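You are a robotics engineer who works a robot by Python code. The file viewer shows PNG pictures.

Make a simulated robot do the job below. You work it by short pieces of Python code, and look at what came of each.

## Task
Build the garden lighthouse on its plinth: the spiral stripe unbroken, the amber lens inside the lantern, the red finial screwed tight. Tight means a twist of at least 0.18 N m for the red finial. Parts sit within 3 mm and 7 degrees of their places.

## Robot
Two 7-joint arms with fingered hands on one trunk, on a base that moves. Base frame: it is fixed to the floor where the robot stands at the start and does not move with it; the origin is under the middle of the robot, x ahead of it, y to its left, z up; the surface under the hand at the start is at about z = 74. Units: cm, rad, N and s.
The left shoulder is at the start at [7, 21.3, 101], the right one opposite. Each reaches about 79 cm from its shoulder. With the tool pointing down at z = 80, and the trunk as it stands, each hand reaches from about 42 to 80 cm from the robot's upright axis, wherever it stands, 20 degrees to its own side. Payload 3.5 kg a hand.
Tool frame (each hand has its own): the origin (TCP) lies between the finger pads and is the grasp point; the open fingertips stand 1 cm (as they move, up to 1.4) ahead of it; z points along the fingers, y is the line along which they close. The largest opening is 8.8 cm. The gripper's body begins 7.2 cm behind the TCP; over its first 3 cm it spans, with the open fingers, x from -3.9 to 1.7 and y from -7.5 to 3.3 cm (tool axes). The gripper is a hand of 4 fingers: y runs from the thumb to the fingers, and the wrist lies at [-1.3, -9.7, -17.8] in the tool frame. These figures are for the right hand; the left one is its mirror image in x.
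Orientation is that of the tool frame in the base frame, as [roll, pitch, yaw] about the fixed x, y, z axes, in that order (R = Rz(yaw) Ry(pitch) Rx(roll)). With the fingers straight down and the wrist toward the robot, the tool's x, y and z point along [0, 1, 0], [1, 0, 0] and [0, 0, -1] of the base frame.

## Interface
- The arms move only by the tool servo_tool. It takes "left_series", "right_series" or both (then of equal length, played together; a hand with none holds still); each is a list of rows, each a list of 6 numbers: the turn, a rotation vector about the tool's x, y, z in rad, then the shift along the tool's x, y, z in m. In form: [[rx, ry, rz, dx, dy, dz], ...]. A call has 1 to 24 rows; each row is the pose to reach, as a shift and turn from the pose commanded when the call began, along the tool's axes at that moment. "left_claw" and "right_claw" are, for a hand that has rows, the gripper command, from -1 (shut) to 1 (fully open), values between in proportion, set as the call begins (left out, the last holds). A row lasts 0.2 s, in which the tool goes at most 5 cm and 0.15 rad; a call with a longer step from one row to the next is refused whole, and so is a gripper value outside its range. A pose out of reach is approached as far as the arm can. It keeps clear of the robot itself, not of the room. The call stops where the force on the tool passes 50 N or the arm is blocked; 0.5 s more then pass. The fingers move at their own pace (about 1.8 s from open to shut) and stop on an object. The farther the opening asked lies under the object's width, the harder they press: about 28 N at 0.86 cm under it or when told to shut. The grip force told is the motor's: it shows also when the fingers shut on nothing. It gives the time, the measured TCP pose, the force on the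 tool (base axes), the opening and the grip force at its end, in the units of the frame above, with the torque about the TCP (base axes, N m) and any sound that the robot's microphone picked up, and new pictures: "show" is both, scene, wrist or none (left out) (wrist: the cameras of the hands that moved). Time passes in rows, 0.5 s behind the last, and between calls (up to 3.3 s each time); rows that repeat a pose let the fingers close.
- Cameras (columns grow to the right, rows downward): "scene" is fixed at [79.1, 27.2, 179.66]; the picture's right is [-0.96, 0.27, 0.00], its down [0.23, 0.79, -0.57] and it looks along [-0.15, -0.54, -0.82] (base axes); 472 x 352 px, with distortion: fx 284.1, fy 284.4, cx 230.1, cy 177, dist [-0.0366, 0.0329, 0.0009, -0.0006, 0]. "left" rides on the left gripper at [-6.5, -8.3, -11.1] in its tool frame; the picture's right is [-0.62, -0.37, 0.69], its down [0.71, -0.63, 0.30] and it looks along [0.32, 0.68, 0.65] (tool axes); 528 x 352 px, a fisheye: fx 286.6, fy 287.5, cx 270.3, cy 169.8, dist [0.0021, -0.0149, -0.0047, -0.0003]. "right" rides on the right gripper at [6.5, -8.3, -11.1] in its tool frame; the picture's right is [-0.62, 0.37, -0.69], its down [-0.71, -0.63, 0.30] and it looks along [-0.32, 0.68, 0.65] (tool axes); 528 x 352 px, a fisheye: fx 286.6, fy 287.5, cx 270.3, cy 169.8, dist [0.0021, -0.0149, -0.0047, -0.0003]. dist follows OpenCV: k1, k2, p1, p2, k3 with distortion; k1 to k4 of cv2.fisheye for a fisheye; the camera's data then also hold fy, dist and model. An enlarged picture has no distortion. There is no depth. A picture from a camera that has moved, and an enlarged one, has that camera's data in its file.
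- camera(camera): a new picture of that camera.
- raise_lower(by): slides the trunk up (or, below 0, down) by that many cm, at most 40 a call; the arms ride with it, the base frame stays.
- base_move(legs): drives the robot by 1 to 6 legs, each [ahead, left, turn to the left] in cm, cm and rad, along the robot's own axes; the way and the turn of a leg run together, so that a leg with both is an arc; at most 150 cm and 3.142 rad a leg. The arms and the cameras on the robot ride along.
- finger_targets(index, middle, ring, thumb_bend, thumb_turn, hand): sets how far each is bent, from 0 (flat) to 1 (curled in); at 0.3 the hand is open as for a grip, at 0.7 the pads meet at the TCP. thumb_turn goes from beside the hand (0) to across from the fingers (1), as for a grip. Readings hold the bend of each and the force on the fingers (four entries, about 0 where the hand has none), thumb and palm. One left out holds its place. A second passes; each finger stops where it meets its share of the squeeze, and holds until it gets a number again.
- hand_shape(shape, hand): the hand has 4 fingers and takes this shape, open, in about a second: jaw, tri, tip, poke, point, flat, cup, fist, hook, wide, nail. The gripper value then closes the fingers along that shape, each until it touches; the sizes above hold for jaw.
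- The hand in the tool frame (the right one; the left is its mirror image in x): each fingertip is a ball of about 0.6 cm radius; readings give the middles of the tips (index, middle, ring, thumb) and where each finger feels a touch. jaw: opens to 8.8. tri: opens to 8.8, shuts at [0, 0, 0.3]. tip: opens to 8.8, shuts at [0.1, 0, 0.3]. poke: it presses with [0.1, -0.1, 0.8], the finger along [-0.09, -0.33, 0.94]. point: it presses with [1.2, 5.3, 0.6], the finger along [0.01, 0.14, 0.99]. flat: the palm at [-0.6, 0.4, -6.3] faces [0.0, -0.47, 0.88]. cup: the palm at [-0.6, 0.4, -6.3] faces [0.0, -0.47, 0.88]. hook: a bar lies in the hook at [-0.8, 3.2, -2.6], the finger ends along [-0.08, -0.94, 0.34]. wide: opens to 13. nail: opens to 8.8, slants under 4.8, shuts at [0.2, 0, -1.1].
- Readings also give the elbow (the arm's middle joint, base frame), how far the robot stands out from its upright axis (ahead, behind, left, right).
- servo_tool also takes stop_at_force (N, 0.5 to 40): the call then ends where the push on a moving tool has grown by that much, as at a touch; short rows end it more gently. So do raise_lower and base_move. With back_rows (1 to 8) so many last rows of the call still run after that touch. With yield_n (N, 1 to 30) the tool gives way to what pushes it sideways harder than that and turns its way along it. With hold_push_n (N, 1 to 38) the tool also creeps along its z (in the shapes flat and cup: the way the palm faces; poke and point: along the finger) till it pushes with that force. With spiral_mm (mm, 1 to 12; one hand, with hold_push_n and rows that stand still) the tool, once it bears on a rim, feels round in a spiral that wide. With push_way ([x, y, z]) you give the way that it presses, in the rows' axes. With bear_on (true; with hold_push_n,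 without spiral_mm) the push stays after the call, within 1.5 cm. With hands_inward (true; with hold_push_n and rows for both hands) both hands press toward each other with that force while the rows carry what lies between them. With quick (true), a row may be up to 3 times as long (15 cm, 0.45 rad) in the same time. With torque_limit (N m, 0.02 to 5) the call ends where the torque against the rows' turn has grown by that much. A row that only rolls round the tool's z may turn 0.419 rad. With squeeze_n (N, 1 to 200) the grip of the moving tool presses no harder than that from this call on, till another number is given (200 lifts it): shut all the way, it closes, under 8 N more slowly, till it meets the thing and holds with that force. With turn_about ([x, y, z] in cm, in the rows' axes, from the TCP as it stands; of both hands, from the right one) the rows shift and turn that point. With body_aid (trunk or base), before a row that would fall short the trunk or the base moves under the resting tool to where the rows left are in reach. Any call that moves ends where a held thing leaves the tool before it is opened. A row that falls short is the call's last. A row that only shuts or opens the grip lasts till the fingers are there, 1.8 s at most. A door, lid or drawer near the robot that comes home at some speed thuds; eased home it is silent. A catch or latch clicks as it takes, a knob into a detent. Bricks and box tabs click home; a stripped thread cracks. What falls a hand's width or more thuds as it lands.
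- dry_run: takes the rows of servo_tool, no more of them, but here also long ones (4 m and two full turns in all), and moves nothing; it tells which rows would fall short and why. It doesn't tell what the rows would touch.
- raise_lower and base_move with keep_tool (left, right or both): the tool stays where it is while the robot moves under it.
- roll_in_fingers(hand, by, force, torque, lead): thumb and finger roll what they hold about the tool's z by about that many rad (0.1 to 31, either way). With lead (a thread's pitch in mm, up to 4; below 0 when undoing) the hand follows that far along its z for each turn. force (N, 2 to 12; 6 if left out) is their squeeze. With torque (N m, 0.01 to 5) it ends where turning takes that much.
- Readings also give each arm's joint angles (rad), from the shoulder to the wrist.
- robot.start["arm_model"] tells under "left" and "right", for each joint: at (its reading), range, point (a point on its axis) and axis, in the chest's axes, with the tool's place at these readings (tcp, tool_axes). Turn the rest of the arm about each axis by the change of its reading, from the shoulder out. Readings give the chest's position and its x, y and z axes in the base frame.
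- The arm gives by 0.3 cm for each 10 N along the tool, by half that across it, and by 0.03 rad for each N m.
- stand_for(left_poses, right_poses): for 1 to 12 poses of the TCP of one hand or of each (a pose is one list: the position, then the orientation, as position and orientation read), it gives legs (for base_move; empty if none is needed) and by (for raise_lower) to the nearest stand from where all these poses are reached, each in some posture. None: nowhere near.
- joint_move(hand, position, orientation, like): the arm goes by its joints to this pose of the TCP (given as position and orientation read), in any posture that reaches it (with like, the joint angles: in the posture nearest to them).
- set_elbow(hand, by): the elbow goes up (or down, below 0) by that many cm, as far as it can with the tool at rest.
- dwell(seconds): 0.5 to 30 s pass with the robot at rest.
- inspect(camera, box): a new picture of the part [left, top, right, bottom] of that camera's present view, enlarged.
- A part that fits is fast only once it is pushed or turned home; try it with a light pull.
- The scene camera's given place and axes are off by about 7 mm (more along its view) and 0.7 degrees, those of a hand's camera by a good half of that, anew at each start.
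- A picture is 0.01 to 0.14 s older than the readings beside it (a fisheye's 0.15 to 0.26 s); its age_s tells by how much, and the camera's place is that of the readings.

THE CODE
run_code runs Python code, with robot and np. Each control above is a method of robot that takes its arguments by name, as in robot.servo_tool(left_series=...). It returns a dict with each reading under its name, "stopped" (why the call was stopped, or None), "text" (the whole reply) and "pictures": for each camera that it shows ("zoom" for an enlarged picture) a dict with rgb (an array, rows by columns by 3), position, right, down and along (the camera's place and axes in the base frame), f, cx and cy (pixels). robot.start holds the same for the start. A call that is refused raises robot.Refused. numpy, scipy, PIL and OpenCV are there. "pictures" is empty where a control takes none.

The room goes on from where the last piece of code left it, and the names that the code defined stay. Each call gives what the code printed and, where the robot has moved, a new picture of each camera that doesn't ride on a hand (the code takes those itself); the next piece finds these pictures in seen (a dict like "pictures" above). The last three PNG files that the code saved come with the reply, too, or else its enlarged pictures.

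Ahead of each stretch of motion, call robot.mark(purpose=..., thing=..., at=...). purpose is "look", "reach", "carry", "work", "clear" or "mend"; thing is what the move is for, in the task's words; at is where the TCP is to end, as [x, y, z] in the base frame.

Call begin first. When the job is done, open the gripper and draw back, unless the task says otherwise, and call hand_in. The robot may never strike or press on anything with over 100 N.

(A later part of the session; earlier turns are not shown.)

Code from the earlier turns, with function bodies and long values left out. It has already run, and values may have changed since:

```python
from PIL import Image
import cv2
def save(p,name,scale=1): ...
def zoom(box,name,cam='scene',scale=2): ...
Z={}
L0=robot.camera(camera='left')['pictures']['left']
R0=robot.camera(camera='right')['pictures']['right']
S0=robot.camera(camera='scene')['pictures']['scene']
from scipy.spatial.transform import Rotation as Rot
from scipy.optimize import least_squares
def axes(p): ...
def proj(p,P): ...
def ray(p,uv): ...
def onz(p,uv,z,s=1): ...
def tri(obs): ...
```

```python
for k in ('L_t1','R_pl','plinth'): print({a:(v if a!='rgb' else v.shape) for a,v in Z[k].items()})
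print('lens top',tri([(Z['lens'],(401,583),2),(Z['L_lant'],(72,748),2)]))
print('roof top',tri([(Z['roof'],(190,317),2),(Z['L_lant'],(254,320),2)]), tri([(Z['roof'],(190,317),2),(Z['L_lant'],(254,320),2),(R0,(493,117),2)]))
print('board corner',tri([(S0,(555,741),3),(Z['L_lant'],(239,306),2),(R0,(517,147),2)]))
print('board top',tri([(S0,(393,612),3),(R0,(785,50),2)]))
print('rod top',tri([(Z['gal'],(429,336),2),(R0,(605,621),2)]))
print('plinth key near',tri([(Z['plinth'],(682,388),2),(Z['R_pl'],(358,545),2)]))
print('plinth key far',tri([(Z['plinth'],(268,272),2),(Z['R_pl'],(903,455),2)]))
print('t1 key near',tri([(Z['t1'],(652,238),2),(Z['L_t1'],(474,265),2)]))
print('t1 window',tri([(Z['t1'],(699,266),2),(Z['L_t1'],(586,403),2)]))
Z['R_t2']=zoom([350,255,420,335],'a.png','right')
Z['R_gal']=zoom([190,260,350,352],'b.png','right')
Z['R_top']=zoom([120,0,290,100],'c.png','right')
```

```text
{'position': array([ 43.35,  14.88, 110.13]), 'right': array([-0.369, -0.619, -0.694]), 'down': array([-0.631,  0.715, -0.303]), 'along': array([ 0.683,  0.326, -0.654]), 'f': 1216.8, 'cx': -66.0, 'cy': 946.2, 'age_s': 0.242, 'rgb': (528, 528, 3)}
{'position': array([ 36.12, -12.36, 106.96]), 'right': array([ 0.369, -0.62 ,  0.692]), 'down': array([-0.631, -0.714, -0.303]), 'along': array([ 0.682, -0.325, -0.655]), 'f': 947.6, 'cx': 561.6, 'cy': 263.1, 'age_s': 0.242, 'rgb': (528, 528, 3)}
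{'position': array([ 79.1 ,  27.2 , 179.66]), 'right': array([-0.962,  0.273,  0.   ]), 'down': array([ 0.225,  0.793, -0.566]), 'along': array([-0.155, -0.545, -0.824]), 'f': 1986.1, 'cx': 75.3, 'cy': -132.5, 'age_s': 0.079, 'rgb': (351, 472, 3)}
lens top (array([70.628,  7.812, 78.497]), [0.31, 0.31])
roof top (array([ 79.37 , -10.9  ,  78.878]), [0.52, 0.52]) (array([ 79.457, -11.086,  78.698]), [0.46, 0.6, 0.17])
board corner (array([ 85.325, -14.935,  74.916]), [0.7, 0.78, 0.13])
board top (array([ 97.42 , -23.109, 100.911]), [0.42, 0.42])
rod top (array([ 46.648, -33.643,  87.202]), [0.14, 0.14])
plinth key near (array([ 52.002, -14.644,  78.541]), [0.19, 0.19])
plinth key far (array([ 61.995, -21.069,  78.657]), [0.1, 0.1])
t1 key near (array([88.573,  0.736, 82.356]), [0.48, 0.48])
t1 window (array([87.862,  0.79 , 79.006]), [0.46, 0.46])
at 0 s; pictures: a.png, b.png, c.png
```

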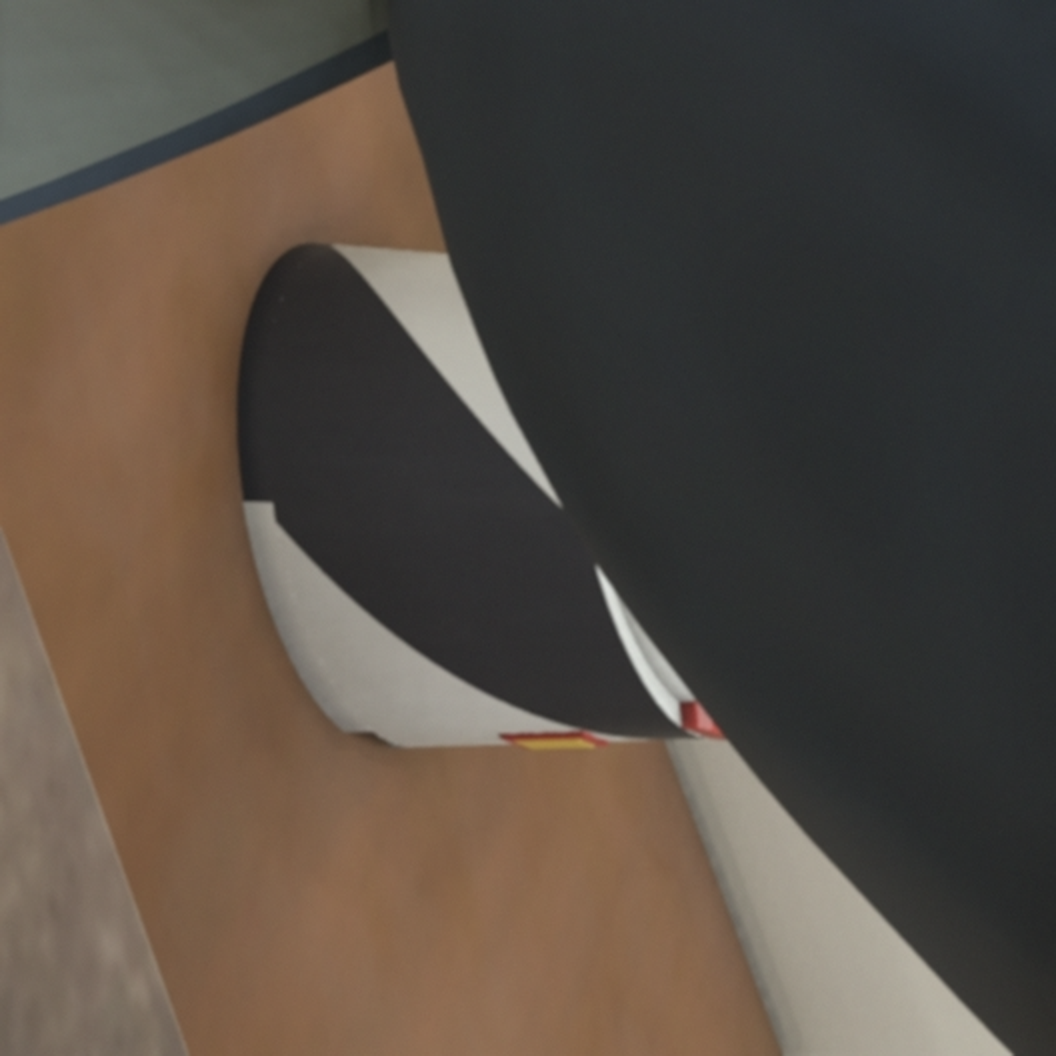

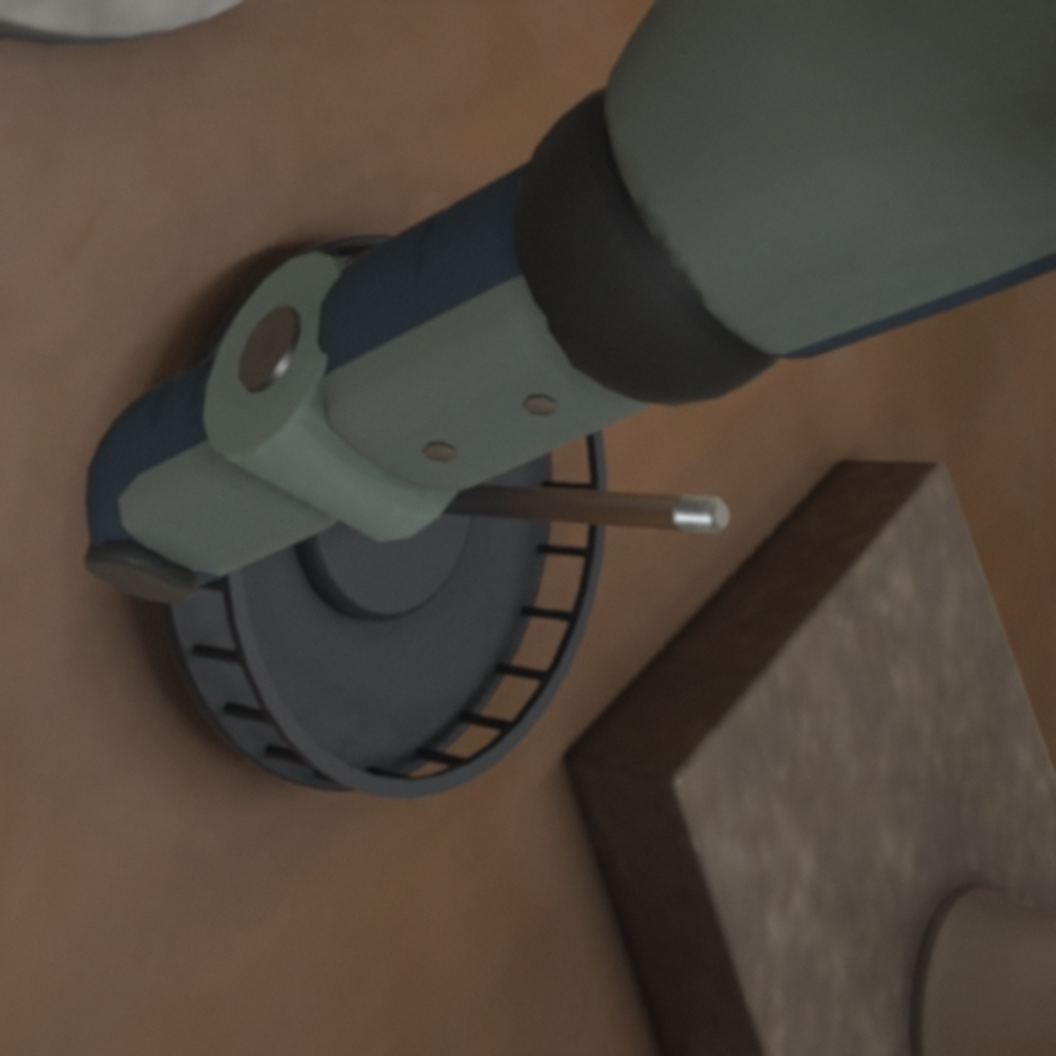

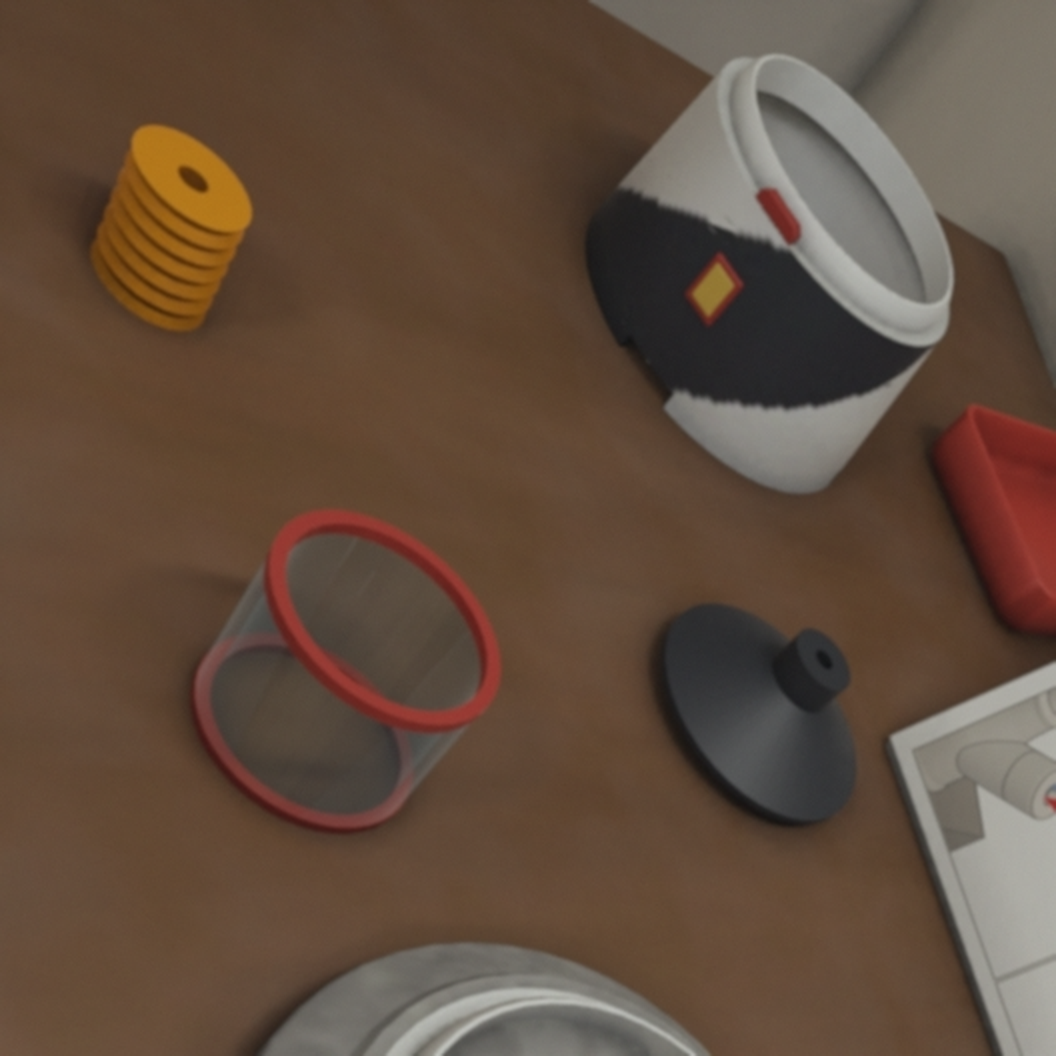

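```python
from scipy import ndimage as ndi
from PIL import ImageDraw
CORR={'scene':np.zeros(6),'left':np.zeros(6),'right':np.zeros(6)}
def cp(p,c=None):
    c=CORR[p['cam']] if c is None else c
    M=axes(p); M2=Rot.from_rotvec(c[:3]).as_matrix()@M
    q=dict(p); q['position']=np.asarray(p['position'])+M.T@c[3:]; q['right'],q['down'],q['along']=M2
    return q
for k in Z: Z[k]['cam']='left' if k.startswith('L_') else 'right' if k.startswith('R_') else 'scene'
S0['cam']='scene';L0['cam']='left';R0['cam']='right'
def pic(cam):
    p=robot.camera(camera=cam)['pictures'][cam]; p['cam']=cam; return p
def snap(cam,P,rad,name=None,full=None,scale=2):
    f=full or pic(cam); f=cp(f)
    P=np.asarray(P,float); uv=proj(f,P)[0]; d=np.linalg.norm(P-f['position']); h=rad/d*f['f']
    H,W=f['rgb'].shape[:2]
    box=[max(0,uv[0]-h),max(0,uv[1]-h),min(W,uv[0]+h),min(H,uv[1]+h)]
    box=[int(round(b)) for b in box]
    p=robot.inspect(camera=cam,box=box)['pictures']['zoom']; p['cam']=cam
    if name: save(p,name,scale)
    return p
def circ(c,r,ph):
    ph=np.asarray(ph,float); return np.stack([c[0]+r*np.cos(ph),c[1]+r*np.sin(ph),np.full_like(ph,c[2])],1)
def overlay(p,curves=(),pts=(),name='a.png',scale=2,uvs=(),gamma=1):
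    a=np.asarray(p['rgb']).astype(float)
    if gamma!=1: a=255*(a/255)**gamma
    im=Image.fromarray(a.astype(np.uint8)); im=im.resize((int(im.width*scale),int(im.height*scale)),Image.LANCZOS)
    d=ImageDraw.Draw(im); q=cp(p)
    cols=['#00ff00','#00ffff','#ff00ff','#ffff00','#4080ff','#ff8000']
    for i,C in enumerate(curves):
        uv=(proj(q,C)+0.5)*scale-0.5
        for u in uv: d.ellipse([u[0]-0.8,u[1]-0.8,u[0]+0.8,u[1]+0.8],fill=cols[i%6])
    for i,P in enumerate(pts):
        u=(proj(q,P)[0]+0.5)*scale-0.5; d.line([u[0]-5,u[1],u[0]+5,u[1]],fill=cols[i%6]); d.line([u[0],u[1]-5,u[0],u[1]+5],fill=cols[i%6])
    for u in uvs:
        u=(np.asarray(u)+0.5)*scale-0.5; d.ellipse([u[0]-1,u[1]-1,u[0]+1,u[1]+1],fill='#ff0000')
    if name: im.save(name)
    return im
PH=np.linspace(0,2*np.pi,90,endpoint=False)
def rays(q,uv):
    uv=np.asarray(uv,float)
    if q.get('model'): return np.array([ray(q,u) for u in uv])
    d=np.stack([(uv[:,0]-q['cx'])/q['f'],(uv[:,1]-q['cy'])/q['f'],np.ones(len(uv))],1)@axes(q)
    return d/np.linalg.norm(d,axis=1)[:,None]
def circ_res(q,uv,c,r):
    # distance (cm) between rays and a horizontal circle
    d=rays(q,uv); o=q['position']; X=o+d*((c[2]-o[2])/d[:,2])[:,None]
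    ph=np.arctan2(X[:,1]-c[1],X[:,0]-c[0])
    for it in range(3):
        P=circ(c,r,ph); t=np.stack([-np.sin(ph),np.cos(ph),0*ph],1); w=P-o
        wp=w-d*(w*d).sum(1)[:,None]; tp=t-d*(t*d).sum(1)[:,None]
        ph=ph-np.clip((wp*tp).sum(1)/(tp*tp).sum(1)/r,-.3,.3)
    P=circ(c,r,ph); t=np.stack([-np.sin(ph),np.cos(ph),0*ph],1); n=np.cross(d,t); n/=np.linalg.norm(n,axis=1)[:,None]
    return ((P-o)*n).sum(1)
def px(L,s=2): return (np.array(L,float)+0.5)/s-0.5
def montage(ims,name,cols=2):
    w=max(i.width for i in ims); h=max(i.height for i in ims); rows=(len(ims)+cols-1)//cols
    M=Image.new('RGB',(w*cols,h*rows))
    for k,i in enumerate(ims): M.paste(i,((k%cols)*w,(k//cols)*h))
    M.save(name)
Z['L_lens']=snap('left',[70.6,7.8,76.5],4,'a.png',L0)
Z['L_lant2']=snap('left',[63,-4.5,77],5.5,'b.png',L0)
Z['L_roof']=snap('left',[79.4,-11,76.5],6,'c.png',L0)
```

```text
at 0 s; pictures: a.png, b.png, c.png
```

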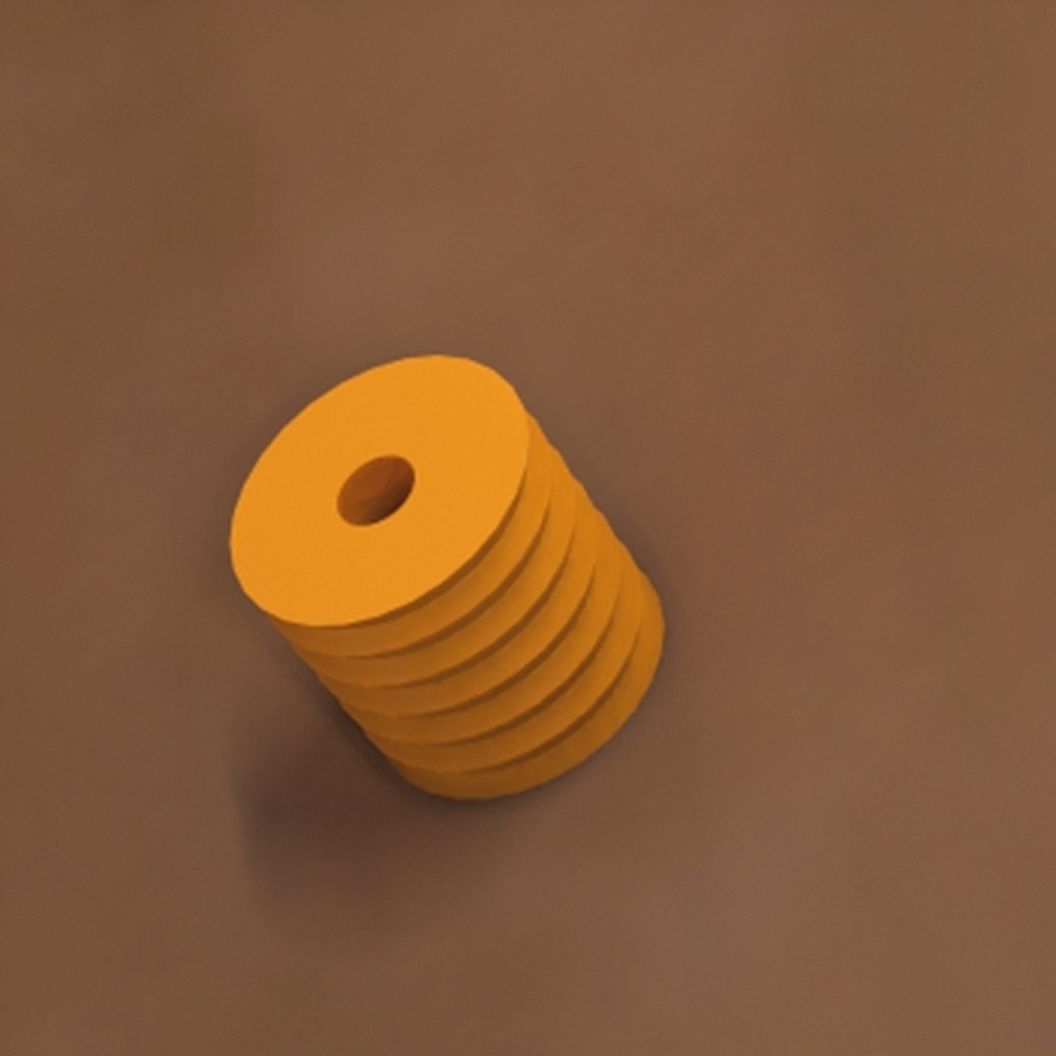

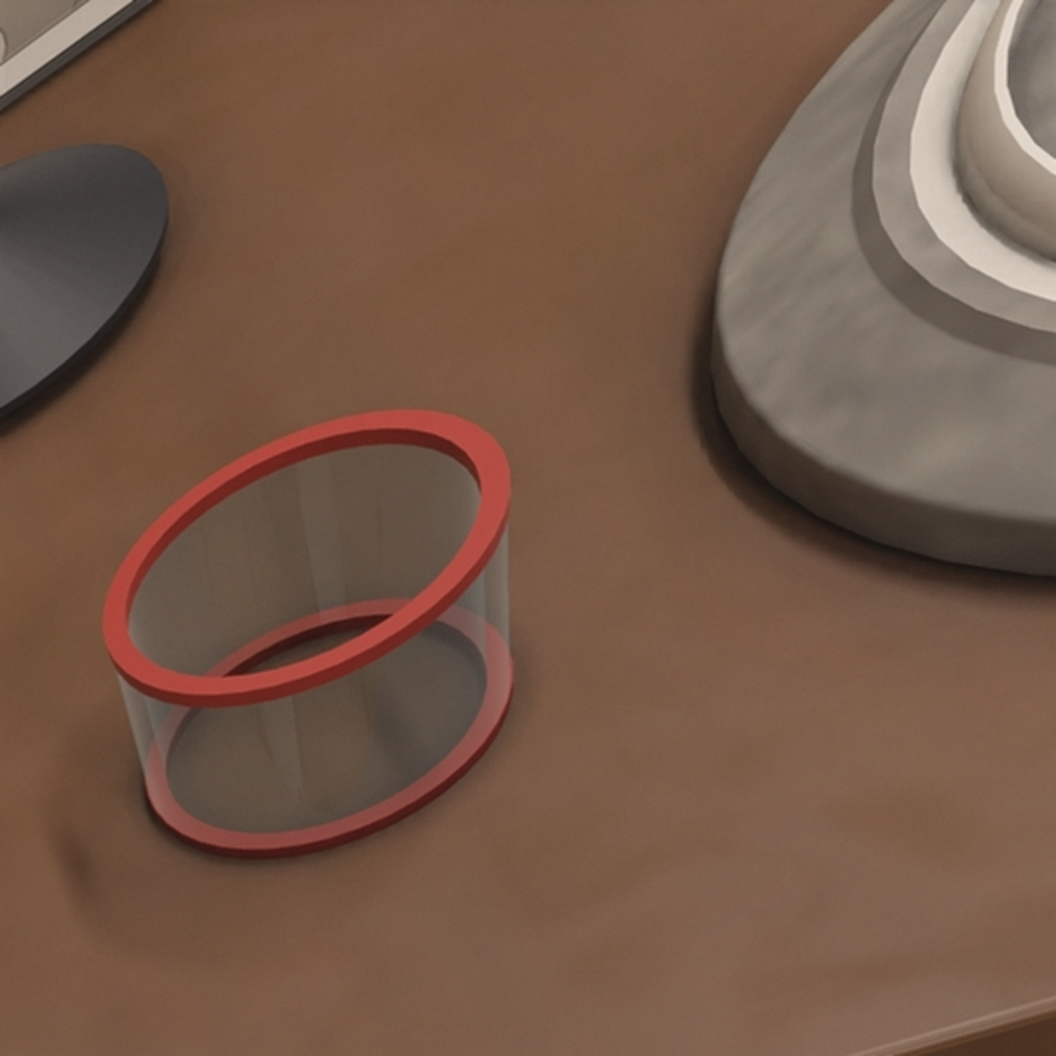

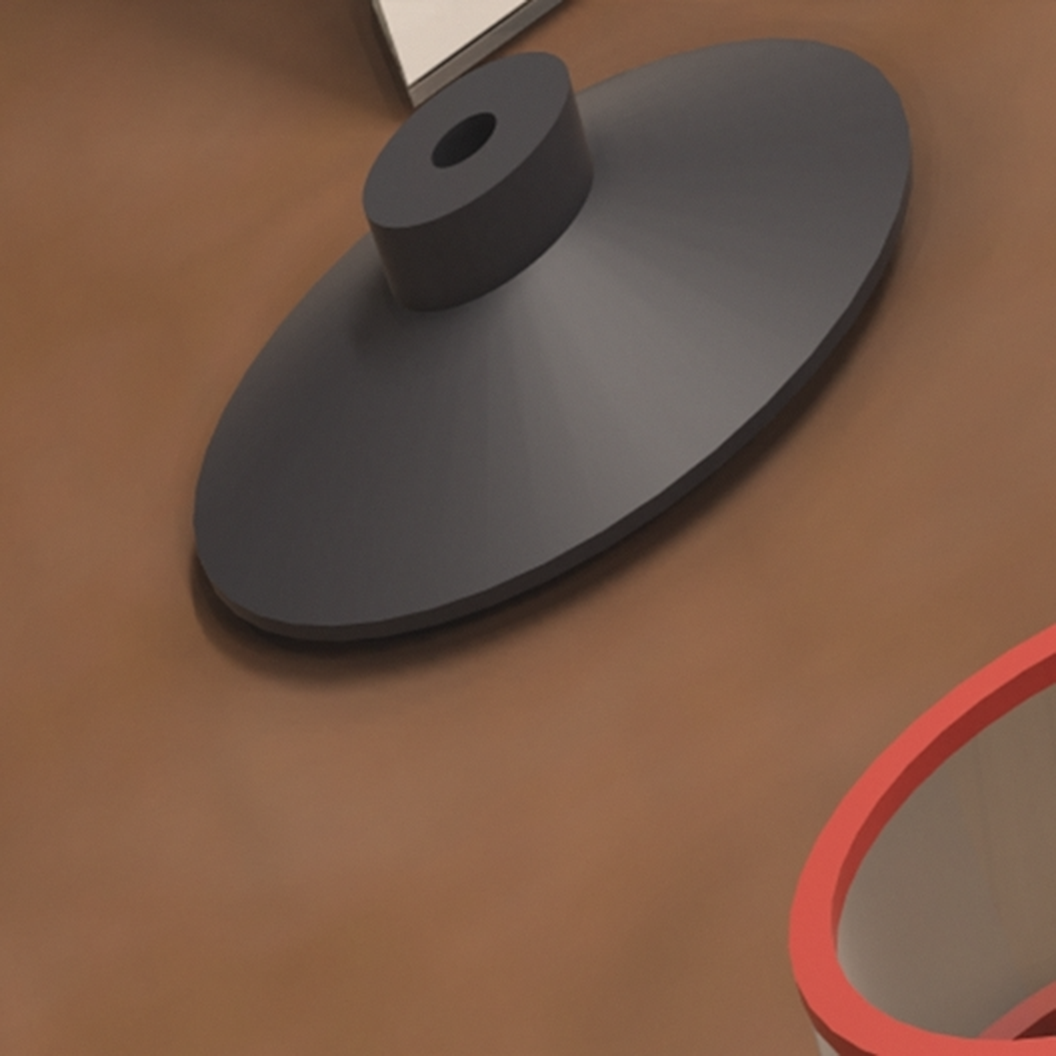

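```python
for k,p in list(Z.items())+[('S0',S0),('L0',L0),('R0',R0)]: p['st']=p['cam']+'0'
PAR={}; OBS=[]; PRI={}
def par(**k):
    for a,b in k.items(): PAR.setdefault(a,float(b))
def oc(p,pts,names,s=2,w=1): OBS.append(('c',p,px(pts,s),names,w))
def op(p,uv,names,s=2,w=1): OBS.append(('p',p,px([uv],s),names,w))
STC={}
def val(D,n): return n if not isinstance(n,str) else (D[n] if n in D else eval(n,{'np':np,'cos':np.cos,'sin':np.sin},D))
def cp(p,c=None,s=None):
    c=CORR[p['cam']] if c is None else c
    if s is None: s=STC.get(p.get('st'),np.zeros(6))
    c=c+s
    M=axes(p); M2=Rot.from_rotvec(c[:3]).as_matrix()@M
    q=dict(p); q['position']=np.asarray(p['position'])+M.T@c[3:]; q['right'],q['down'],q['along']=M2
    return q
def obs_res(o,q,D):
    t,p,uv,names,w=o
    v=[val(D,n) for n in names]
    if t=='c': return circ_res(q,uv,v[:3],v[3])/(0.03/w)
    X=np.array(v); dist=np.linalg.norm(X-q['position'])
    d=rays(q,uv)[0]; e=np.cross(d,X-q['position']); return e/(0.04/w)
def solve(verbose=True,cams=True,obs=None,free=None):
    obs=OBS if obs is None else obs
    keys=list(PAR) if free is None else free
    sts=sorted({o[1]['st'] for o in obs if o[1]['cam']!='scene'}) if cams else []
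    cn=list(CORR) if cams else []
    x0=np.concatenate([[PAR[k] for k in keys]]+[CORR[c] for c in cn]+[STC.get(s,np.zeros(6)) for s in sts])
    sc={'scene':np.array([.007]*3+[.4,.4,.7]),'left':np.array([.004]*3+[.22,.22,.35]),'right':np.array([.004]*3+[.22,.22,.35])}
    ss=np.array([.0012]*3+[.04]*3)
    def un(x):
        D=dict(PAR); D.update(zip(keys,x)); n=len(keys)
        C=dict(CORR); C.update({c:x[n+6*i:n+6*i+6] for i,c in enumerate(cn)}); n+=6*len(cn)
        S=dict(STC); S.update({c:x[n+6*i:n+6*i+6] for i,c in enumerate(sts)}); return D,C,S
    def f(x,split=False):
        D,C,S=un(x); R=[]; cache={}
        for o in obs:
            p=o[1]
            if id(p) not in cache: cache[id(p)]=cp(p,C[p['cam']],S.get(p['st'],np.zeros(6)))
            R.append(obs_res(o,cache[id(p)],D))
        if split: return R
        R+=[C[c]/sc[c] for c in cn]+[S[s]/ss for s in sts]+[np.array([(val(D,k)-m)/s]) for k,(m,s) in PRI.items()]
        return np.concatenate(R)
    r=least_squares(f,x0,loss='soft_l1',f_scale=2.0,x_scale='jac',max_nfev=40)
    D,C,S=un(r.x); PAR.update(D); CORR.update(C); STC.update(S)
    cov=np.linalg.pinv(r.jac.T@r.jac); sd=np.sqrt(np.diag(cov))
    if verbose:
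        print('; '.join(f'{k} {PAR[k]:.2f}±{sd[i]:.2f}' for i,k in enumerate(keys)))
        for i,c in enumerate(cn): print(c,CORR[c][:3]*1000,CORR[c][3:],'sd',sd[len(keys)+6*i:len(keys)+6*i+6]*np.array([1e3]*3+[1]*3))
        for o,e in zip(obs,f(r.x,True)):
            if np.sqrt((e**2).mean())>2: print('bad',o[1]['st'],o[3],e.round(1))
    return r
par(T=74.5,lx=70.6,ly=7.8,lz=78.5,lr=1.5,lh=.4, gx=63,gy=-4.6,gz=79.5,gri=2.5,gro=2.95, rx=79.4,ry=-11,rz=78.7,rr=1.25,rh=.4,rR=4.3,rZ=75.2,
    px_=57,py=-17.8,pz=79.2,pri=5.3,pR=8.9,pZ=75.8, ax=93.4,ay=-.5,az=83,ari=4.4,aR=6,aro=5.2,as_=82)
LT=('lx','ly','lz','lr'); LB=('lx','ly','T','lr')
oc(Z['L_lens'],[(231,540),(260,461),(330,391),(435,354),(500,379),(529,440),(500,525),(420,597),(320,626),(255,600)],LT)
oc(Z['lens'],[(357,584),(447,584),(402,536),(402,632)],LT)
oc(Z['R_top'],[(131,148),(155,125),(215,154),(252,210),(228,233),(165,205)],LT)
oc(Z['L_lens'],[(420,787),(475,799),(540,785),(620,729),(664,640)],LB)
oc(Z['R_top'],[(92,255),(120,298),(180,331)],LB)
oc(Z['L_lens'],[(337,505),(360,466),(395,455),(415,477),(395,512),(357,526)],('lx','ly','lz','lh'))
op(Z['lens'],(401.5,583.5),LT[:3]); op(Z['R_top'],(193,179),LT[:3]); op(Z['L_lens'],(376,490.5),LT[:3])
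RT=('rx','ry','rz')
op(Z['roof'],(190,317.5),RT); op(Z['L_roof'],(463,140),RT); op(Z['R_top'],(824,659),RT)
oc(Z['L_roof'],[(363,200),(390,140),(470,72),(535,52),(570,80),(540,143),(460,207),(395,228)],RT+('rr',))
oc(Z['roof'],[(153,318),(227,318),(190,281),(190,355)],RT+('rr',))
oc(Z['L_roof'],[(431,156),(455,123),(485,112),(495,124),(472,156),(442,168)],RT+('rh',))
oc(Z['L_roof'],[(194,520),(230,400),(320,275),(660,62),(780,38),(880,72),(911,160),(860,285),(700,459),(500,582),(330,626),(230,600)],('rx','ry','rZ','rR'))
oc(Z['roof'],[(67,360),(200,228),(332,355),(200,486)],('rx','ry','rZ','rR'))
oc(Z['R_top'],[(664,655),(705,603),(760,620),(856,765),(800,822)],('rx','ry','rZ','rR'))
GI=('gx','gy','gz','gri'); GO=('gx','gy','gz','gro')
oc(Z['L_lant2'],[(127,620),(150,660),(205,676),(300,658),(400,608),(465,539),(481,490),(390,427)],GI)
oc(Z['L_lant2'],[(103,620),(150,533),(270,443),(410,409),(490,435)],GO)
oc(Z['roof'],[(653,385),(841,385),(747,292)],GO); oc(Z['roof'],[(667,385),(828,385),(747,463)],GI)
oc(Z['R_top'],[(330,510),(420,544),(501,665)],GO); oc(Z['R_top'],[(286,575),(330,662),(435,710),(482,665)],GI)
oc(Z['L_lant2'],[(175,832),(265,856),(380,830),(480,760),(514,690)],('gx','gy','T','gro'))
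oc(Z['R_top'],[(192,700),(240,787),(340,833)],('gx','gy','T','gro'))
oc(Z['roof'],[(740,530),(680,507),(800,508)],('gx','gy','T','gro'))
PI_=('px_','py','pz','pri')
oc(Z['plinth'],[(281,320),(470,149),(668,325),(480,501),(330,209),(600,196),(330,440),(620,444)],PI_)
oc(Z['R_pl'],[(389,430),(430,300),(590,212),(760,277),(880,420),(909,560),(860,706),(700,772),(540,714),(430,590)],PI_)
oc(Z['L_lant'],[(849,250),(880,303),(990,328),(885,165),(970,85)],PI_)
oc(Z['R_pl'],[(120,500),(170,712),(330,888),(580,971)],('px_','py','T','pR'))
oc(Z['L_lant'],[(700,466),(790,515),(940,533),(1040,528)],('px_','py','T','pR'))
oc(Z['plinth'],[(470,657),(300,602),(660,595)],('px_','py','T','pR'))
AI=('ax','ay','az','ari')
oc(Z['t1'],[(241,310),(300,166),(450,89),(580,140),(627,260),(570,415),(410,491),(290,440)],AI)
oc(Z['L_t1'],[(137,345),(185,408),(300,378),(450,235),(532,60),(200,155),(320,35)],AI)
oc(Z['R_top'],[(755,85),(778,57),(860,118),(950,270),(928,303),(830,243),(775,160)],AI)
oc(Z['L_t1'],[(410,740),(540,697),(640,621),(780,455),(818,320)],('ax','ay','T','aR'))
oc(Z['R_top'],[(586,255),(610,325),(700,443),(800,493)],('ax','ay','T','aR'))
oc(Z['t1'],[(460,630),(600,591),(700,487),(735,390),(370,610)],('ax','ay','T','aR'))
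oc(Z['L_t1'],[(135,410),(220,481),(350,426),(560,185),(604,40)],('ax','ay','as_','aro'))
oc(Z['t1'],[(460,66),(300,140),(410,541),(300,501),(560,489),(650,360)],('ax','ay','as_','aro'))
oc(Z['R_top'],[(719,85),(745,172),(850,309),(920,346)],('ax','ay','as_','aro'))
def pt(n,obs,w=1):
    X,_=tri([(cp(p),uv,s) for p,uv,s in obs]); par(**{n+'x':X[0],n+'y':X[1],n+'z':X[2]})
    for p,uv,s in obs: op(p,uv,(n+'x',n+'y',n+'z'),s,w if p.get('model') is None else w*.3)
pt('win',[(Z['t1'],(701,266),2),(Z['L_t1'],(587,404),2),(Z['R_top'],(713,289),2)])
pt('rod',[(Z['gal'],(429,337),2),(Z['R_gal'],(721,514),2)])
pt('fb1',[(Z['gal'],(359,259),2),(Z['R_gal'],(675,778),2)])
pt('fb2',[(Z['gal'],(20,178),2),(Z['R_gal'],(942,464),2)])
PAR['fb2z']=PAR['fb1z']; PRI['fb1z-fb2z']=(0,.02)
op(Z['gal'],(353,315),('fb1x','fb1y','T')); op(Z['R_gal'],(565,760),('fb1x','fb1y','T'))
op(Z['gal'],(18,236),('fb2x','fb2y','T')); op(Z['R_gal'],(838,462),('fb2x','fb2y','T'))
r=solve()
```

```text
T 74.47±0.36; lx 70.90±0.30; ly 7.54±0.20; lz 77.96±0.34; lr 1.44±0.01; lh 0.37±0.01; gx 63.79±0.27; gy -4.25±0.18; gz 79.82±0.33; gri 2.45±0.02; gro 2.83±0.02; rx 79.66±0.36; ry -11.23±0.22; rz 78.50±0.34; rr 1.17±0.01; rh 0.38±0.02; rR 4.23±0.03; rZ 75.22±0.36; px_ 57.48±0.25; py -17.93±0.22; pz 78.35±0.34; pri 5.42±0.04; pR 8.32±0.06; pZ 599.91±0.00; ax 94.04±0.44; ay 0.40±0.22; az 82.72±0.32; ari 4.66±0.04; aR 6.37±0.05; aro 5.51±0.04; as_ 81.78±0.32; winx 88.09±0.40; winy 0.60±0.21; winz 78.78±0.34; rodx 47.07±0.24; rody -34.33±0.31; rodz 86.10±0.30; fb1x 45.67±0.26; fb1y -43.84±0.37; fb1z 78.09±0.35; fb2x 57.15±0.29; fb2y -51.09±0.42; fb2z 78.09±0.35
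scene [-0.625  6.924  6.955] [0.111 0.499 0.402] sd [1.548 2.425 2.658 0.307 0.255 0.55 ]
left [ 1.055 -2.463 -0.687] [ 0.064 -0.228 -0.617] sd [2.385 1.824 2.299 0.172 0.189 0.252]
right [ 3.215  0.957 -2.624] [-0.11  -0.123 -0.02 ] sd [2.306 1.921 2.127 0.177 0.197 0.243]
bad scene0 ('px_', 'py', 'pz', 'pri') [ 1.5 -0.1 -0.2  0.3  5.5 -0.4 -1.4  1.9]
bad left0 ('ax', 'ay', 'az', 'ari') [-1.   1.1 -2.3 -2.2  0.3 -9.  -2.5]
bad right0 ('ax', 'ay', 'az', 'ari') [ 0.4 -2.   5.6 -0.2  3.1 -3.3 -1.8]
at 0 s; pictures: none, as the robot has not moved
```

```python
Z['t2']=snap('scene',[67,-69.5,79],8,'a.png',S0); Z['t2']['st']='scene0'
Z['t3']=snap('scene',[54,-94,79],8,'b.png',S0); Z['t3']['st']='scene0'
Z['fin']=snap('scene',[33.3,-50.8,76],5,'c.png',S0); Z['fin']['st']='scene0'
```

```text
at 0 s; pictures: a.png, b.png, c.png
```

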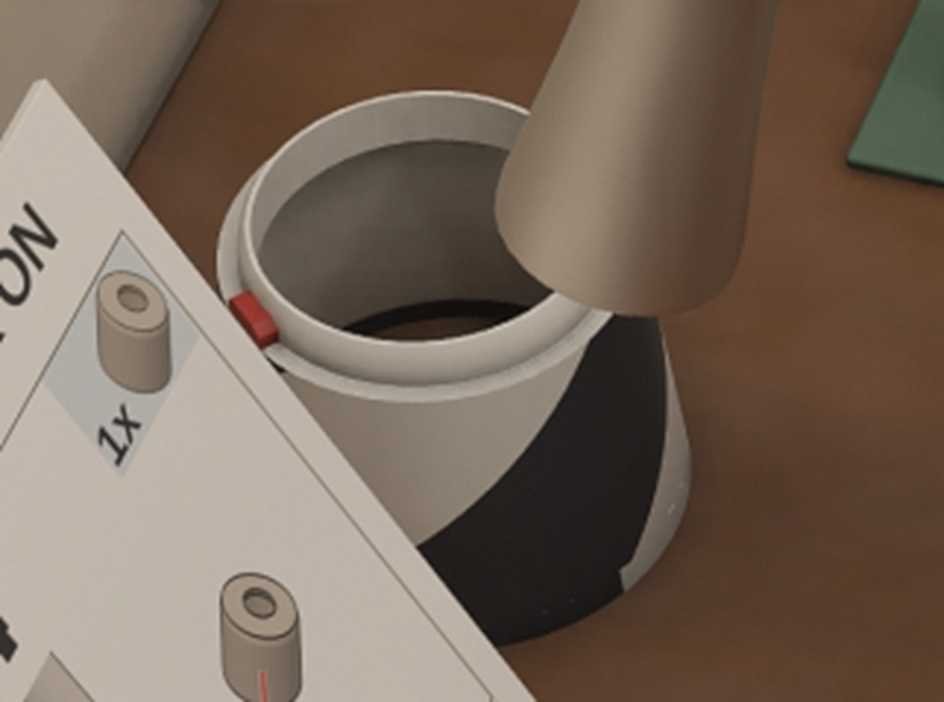

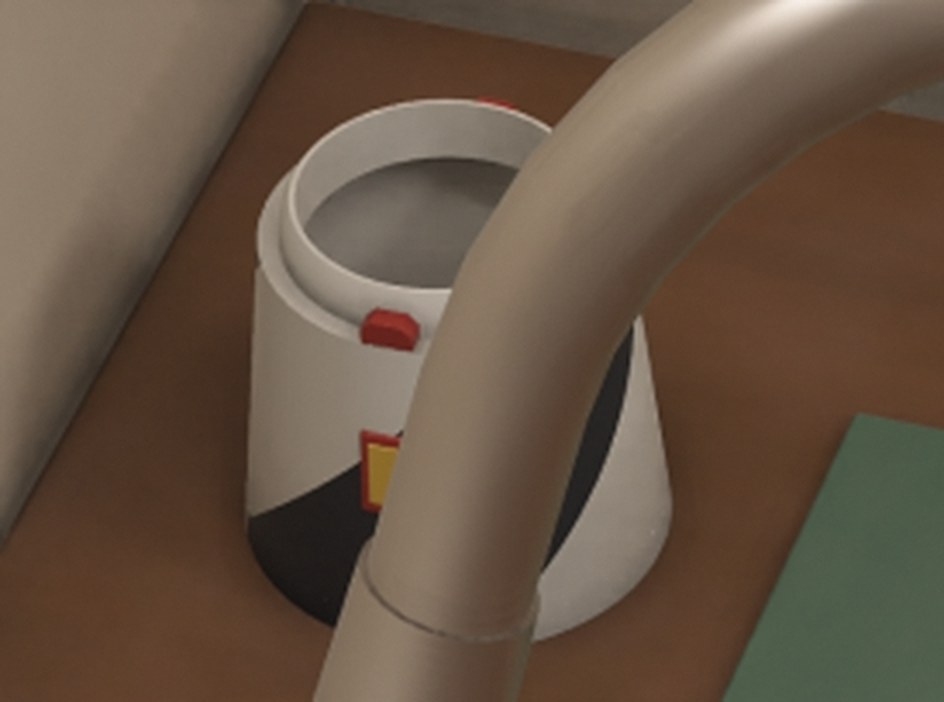

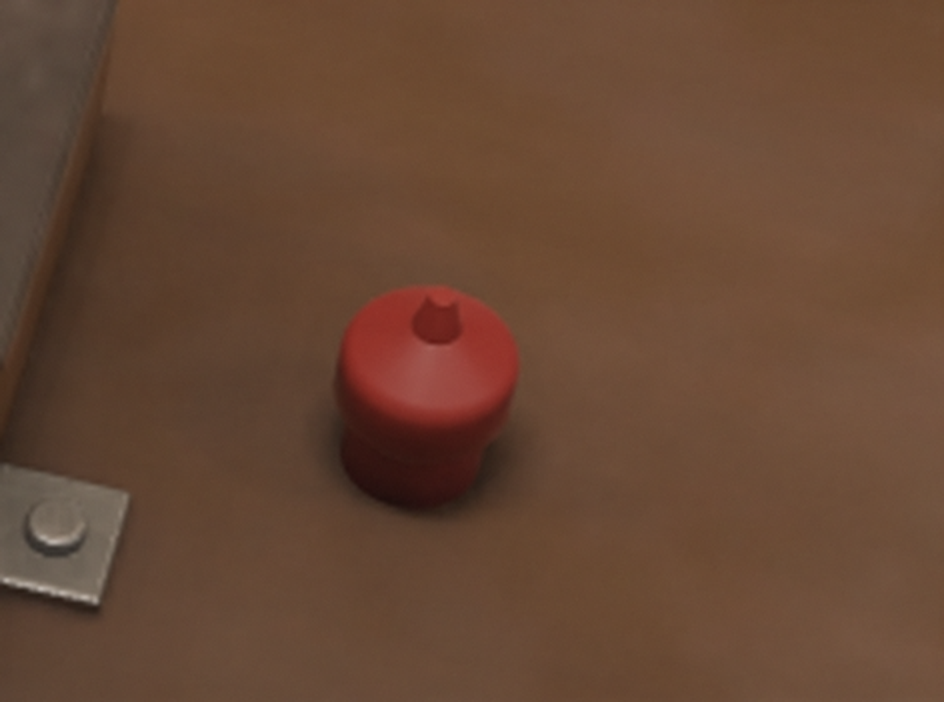

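```python
par(bx=67,by=-70,bz=82.7,bri=3.8,bR=5.5,bro=4.7,bs=81.8, cx_=54,cy_=-94,cz=82.7,cri=3,cR=4.7,cro=3.9,cs=81.8,
    hx=47,hy=-34.3,hz=78,hro=5,hri=4.7,hd=76.5,hb=2.3,hbz=77.1,hdR=5,fx=33.6,fy=-50.8,fr0=1.0,fr1=1.3,fz1=76.5,fzt=78)
oc(Z['t2'],[(244,240),(280,154),(360,105),(440,92),(510,106),(280,307),(400,341),(500,326),(545,301)],('bx','by','bz','bri'))
oc(Z['t2'],[(217,265),(240,192),(320,383),(400,402),(500,388),(600,324)],('bx','by','bs','bro'))
oc(Z['t2'],[(510,643),(580,619),(650,567),(691,480)],('bx','by','T','bR'))
oc(Z['R_t2'],[(238,420),(248,530),(290,655),(345,731),(262,290)],('bx','by','T','bR'))
oc(Z['R_t2'],[(596,568),(620,652),(670,722)],('bx','by','bs','bro'))
oc(Z['t3'],[(291,200),(330,135),(440,100),(530,121),(320,255),(430,289)],('cx_','cy_','cz','cri'))
oc(Z['t3'],[(257,235),(280,292),(340,335)],('cx_','cy_','cs','cro'))
oc(Z['t3'],[(248,540),(275,590),(325,623),(550,638),(620,600),(671,515)],('cx_','cy_','T','cR'))
PRI['bz-az']=(0,.05);PRI['cz-az']=(0,.05);PRI['bs-as_']=(0,.05);PRI['cs-as_']=(0,.05)
PRI['hx-rodx']=(0,.02);PRI['hy-rody']=(0,.02)
oc(Z['gal'],[(263,460),(300,386),(400,348),(490,378),(380,590),(300,549),(470,579)],('hx','hy','hz','hro'))
oc(Z['R_gal'],[(224,600),(260,706),(400,797),(520,738),(590,610),(606,500)],('hx','hy','hz','hro'))
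oc(Z['gal'],[(342,484),(404,432),(467,484),(404,536)],('hx','hy','hbz','hb'))
oc(Z['R_gal'],[(320,560),(385,614),(440,592),(470,535)],('hx','hy','hbz','hb'))
oc(Z['gal'],[(258,490),(290,566),(390,618),(480,598),(400,374),(330,393)],('hx','hy','hd','hdR'))
oc(Z['R_gal'],[(175,620),(215,715),(310,784),(552,480),(535,600),(470,712)],('hx','hy','hd','hdR'))
oc(Z['fin'],[(341,455),(365,490),(415,508),(460,492),(481,462)],('fx','fy','T','fr0'))
oc(Z['fin'],[(339,360),(430,285),(519,358),(425,423)],('fx','fy','fz1','fr1'))
op(Z['fin'],(442,298),('fx','fy','fzt'))
r=solve()
def azim(p,uv,c,z,s=2):
    X=onz(cp(p),uv,z,s); return round(float(np.degrees(np.arctan2(X[1]-c[1],X[0]-c[0]))),1), round(float(np.hypot(X[1]-c[1],X[0]-c[0])),2)
D=PAR
print('plinth keys',[azim(Z['plinth'],u,(D['px_'],D['py']),D['pz']-.35) for u in [(683,388),(269,272)]],[azim(Z['R_pl'],u,(D['px_'],D['py']),D['pz']-.35) for u in [(358,545)]])
print('t1 keys',[azim(Z['t1'],u,(D['ax'],D['ay']),D['az']-.35) for u in [(652,238),(221,343)]],azim(Z['L_t1'],(472,263),(D['ax'],D['ay']),D['az']-.35))
print('t2 key',azim(Z['t2'],(255,313),(D['bx'],D['by']),D['az']-.35),'t3',azim(Z['t3'],(390,320),(D['cx_'],D['cy_']),D['az']-.35))
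def unwrap(p,c,z0,z1,r0,r1,W=720,H=110):
    q=cp(p); ph=np.radians(np.linspace(-180,180,W,endpoint=False)); t=np.linspace(1,0,H)
    PHH,TT=np.meshgrid(ph,t); R=r0+(r1-r0)*TT
    P=np.stack([c[0]+R*np.cos(PHH),c[1]+R*np.sin(PHH),z0+(z1-z0)*TT],-1)
    n=np.stack([np.cos(PHH),np.sin(PHH),np.full_like(PHH,(r0-r1)/(z1-z0))],-1)
    vis=((q['position']-P)*n).sum(-1)>0
    uv=proj(q,P.reshape(-1,3)).reshape(H,W,2).astype(np.float32)
    im=cv2.remap(np.asarray(p['rgb']).astype(np.uint8),uv[...,0],uv[...,1],cv2.INTER_LINEAR,borderValue=(0,0,90))
    im[~vis]=(0,0,90); I=Image.fromarray(im); d=ImageDraw.Draw(I)
    for a in range(-180,180,30): x=(a+180)/360*W; d.line([x,0,x,5],fill='lime'); d.text((x+2,4),str(a),fill='lime')
    return I
ims=[unwrap(Z[k],(D['ax'],D['ay']),D['T'],D['as_'],D['aR'],D['aro'],1080,130) for k in ('t1','L_t1','R_top')]+[unwrap(Z[k],(D['bx'],D['by']),D['T'],D['bs'],D['bR'],D['bro'],1080,130) for k in ('t2','R_t2')]+[unwrap(Z['t3'],(D['cx_'],D['cy_']),D['T'],D['cs'],D['cR'],D['cro'],1080,130)]
montage(ims,'a.png',1)
```

```text
code8:46: RuntimeWarning: invalid value encountered in sqrt
  cov=np.linalg.pinv(r.jac.T@r.jac); sd=np.sqrt(np.diag(cov))
T 74.68±0.39; lx 70.84±0.33; ly 7.42±0.21; lz 78.15±0.37; lr 1.43±0.01; lh 0.37±0.01; gx 63.75±0.29; gy -4.31±0.19; gz 80.01±0.35; gri 2.44±0.02; gro 2.82±0.02; rx 79.54±0.38; ry -11.27±0.23; rz 78.71±0.37; rr 1.17±0.01; rh 0.37±0.02; rR 4.22±0.03; rZ 75.46±0.39; px_ 57.47±0.27; py -17.92±0.24; pz 78.56±0.36; pri 5.39±0.04; pR 8.27±0.07; pZ 1050.41±0.00; ax 93.86±0.48; ay 0.30±0.23; az 82.92±0.34; ari 4.64±0.04; aR 6.32±0.05; aro 5.48±0.05; as_ 81.98±0.34; winx 87.94±0.44; winy 0.51±0.22; winz 78.98±0.37; rodx 47.09±0.25; rody -34.16±0.33; rodz 86.34±0.32; fb1x 45.70±0.27; fb1y -43.73±0.40; fb1z 78.29±0.37;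 fb2x 57.13±0.31; fb2y -50.98±0.45; fb2z 78.29±0.37; bx 67.59±0.38; by -70.26±0.60; bz 82.92±0.34; bri 3.92±0.04; bR 5.55±0.05; bro 4.68±0.04; bs 81.92±0.35; cx_ 54.46±0.38; cy_ -94.50±0.79; cz 82.98±0.34; cri 3.11±0.03; cR 4.75±0.05; cro 3.89±0.04; cs 82.02±0.35; hx 47.10±0.25; hy -34.15±0.33; hz 78.37±0.37; hro 5.30±0.05; hri 418.00±nan; hd 76.56±0.38; hb 2.31±0.02; hbz 77.26±0.38; hdR 5.34±0.05; fx 34.33±0.28; fy -50.21±0.45; fr0 1.08±0.03; fr1 1.38±0.02; fz1 76.99±0.38; fzt 78.29±0.38
scene [-3.302  9.699  4.385] [0.519 0.738 0.701] sd [1.283 2.213 2.483 0.34  0.255 0.605]
left [-0.094 -2.873 -0.32 ] [ 0.09  -0.333 -0.627] sd [2.344 1.806 2.26  0.178 0.207 0.262]
right [ 3.412 -0.157 -2.719] [-0.071 -0.199  0.007] sd [2.273 1.679 2.084 0.182 0.213 0.253]
bad scene0 ('px_', 'py', 'pz', 'pri') [ 1.4 -0.4 -0.   0.2  5.1 -0.4 -1.3  1.8]
bad left0 ('ax', 'ay', 'az', 'ari') [-0.8  1.1 -2.5 -2.2  0.4 -8.9 -2.6]
bad right0 ('ax', 'ay', 'az', 'ari') [ 0.3 -1.6  5.9  0.   3.1 -3.6 -2. ]
bad right0 ('bx', 'by', 'bs', 'bro') [ 0.9 -3.6 -1.1]
bad scene0 ('hx', 'hy', 'hz', 'hro') [ 1.5  3.1 -1.4  3.3 -4.6 -3.6  2.8]
bad scene0 ('hx', 'hy', 'hd', 'hdR') [ 0.2  0.5 -2.1  5.6 -3.4  4.4]
plinth keys [(146.3, 6.02), (-32.0, 5.9)] [(148.0, 6.06)]
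t1 keys [(177.7, 5.22), (-1.5, 5.21)] (177.4, 5.4)
t2 key (21.0, 4.41) t3 (60.1, 3.67)
at 0 s; pictures: a.png
```

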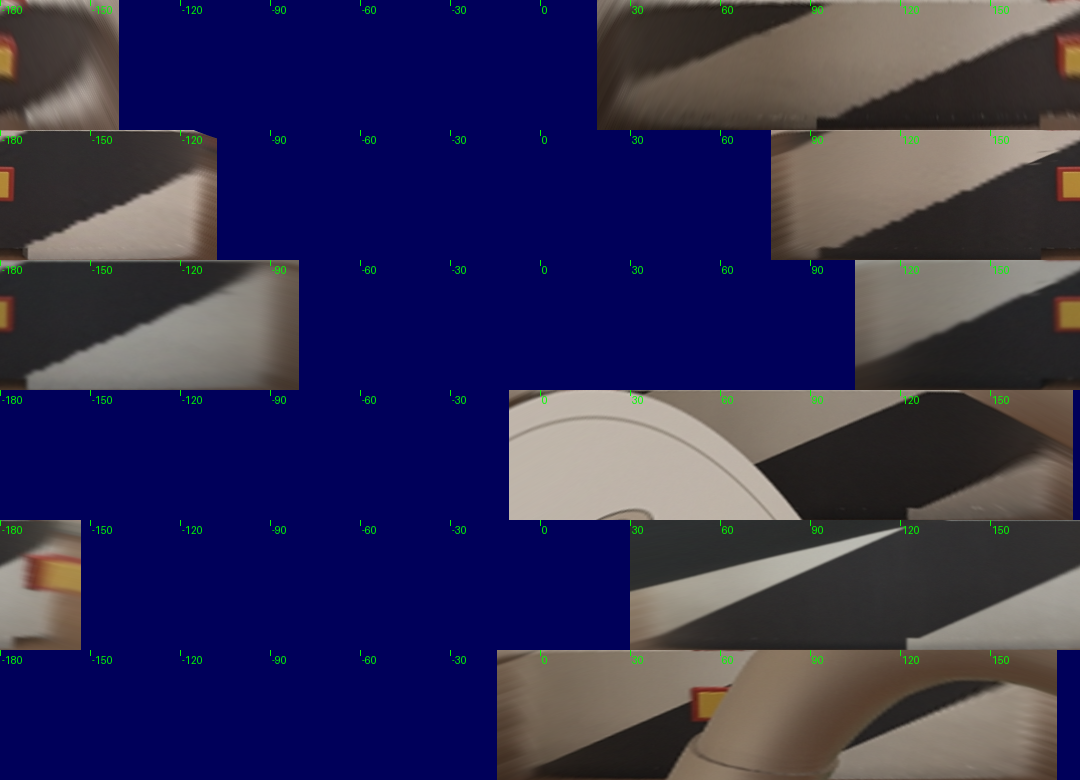

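```python
for k in ('pZ','hri'): PAR.pop(k,None)
Z['fau']=zoom([195,66,275,150],'a.png'); Z['fau'].update(cam='scene',st='scene0')
Z['room']=zoom([260,200,472,352],'b.png'); Z['room'].update(cam='scene',st='scene0')
Z['L_room']=zoom([270,140,528,352],'c.png','left'); Z['L_room'].update(cam='left',st='left0')
q=cp(S0); T=PAR['T']
c1=onz(q,(228,952),T,3); c2=onz(q,(629,238),T,3); c3=onz(q,(937,297),T,3); c4=onz(cp(L0),(571,381),T,2)
print(c1,c2,c3,c4)
for a,b in((c2,c1),(c3,c4)): print(np.degrees(np.arctan2(*(b-a)[1::-1])),np.linalg.norm(b-a))
for a,b in((c3,c2),(c4,c1)): print(np.degrees(np.arctan2(*(b-a)[1::-1])),np.linalg.norm(b-a))
```

```text
[125.08   -0.947  74.679] [  53.409 -112.828   74.679] [  2.65  -80.578  74.679] [74.155 31.599 74.679]
57.35647503207242 132.86892744491723
57.485436157451886 133.0288621406424
-32.43035460529822 60.13773625576789
-32.582713021328104 60.43677468551096
at 0 s; pictures: a.png, b.png, c.png
```

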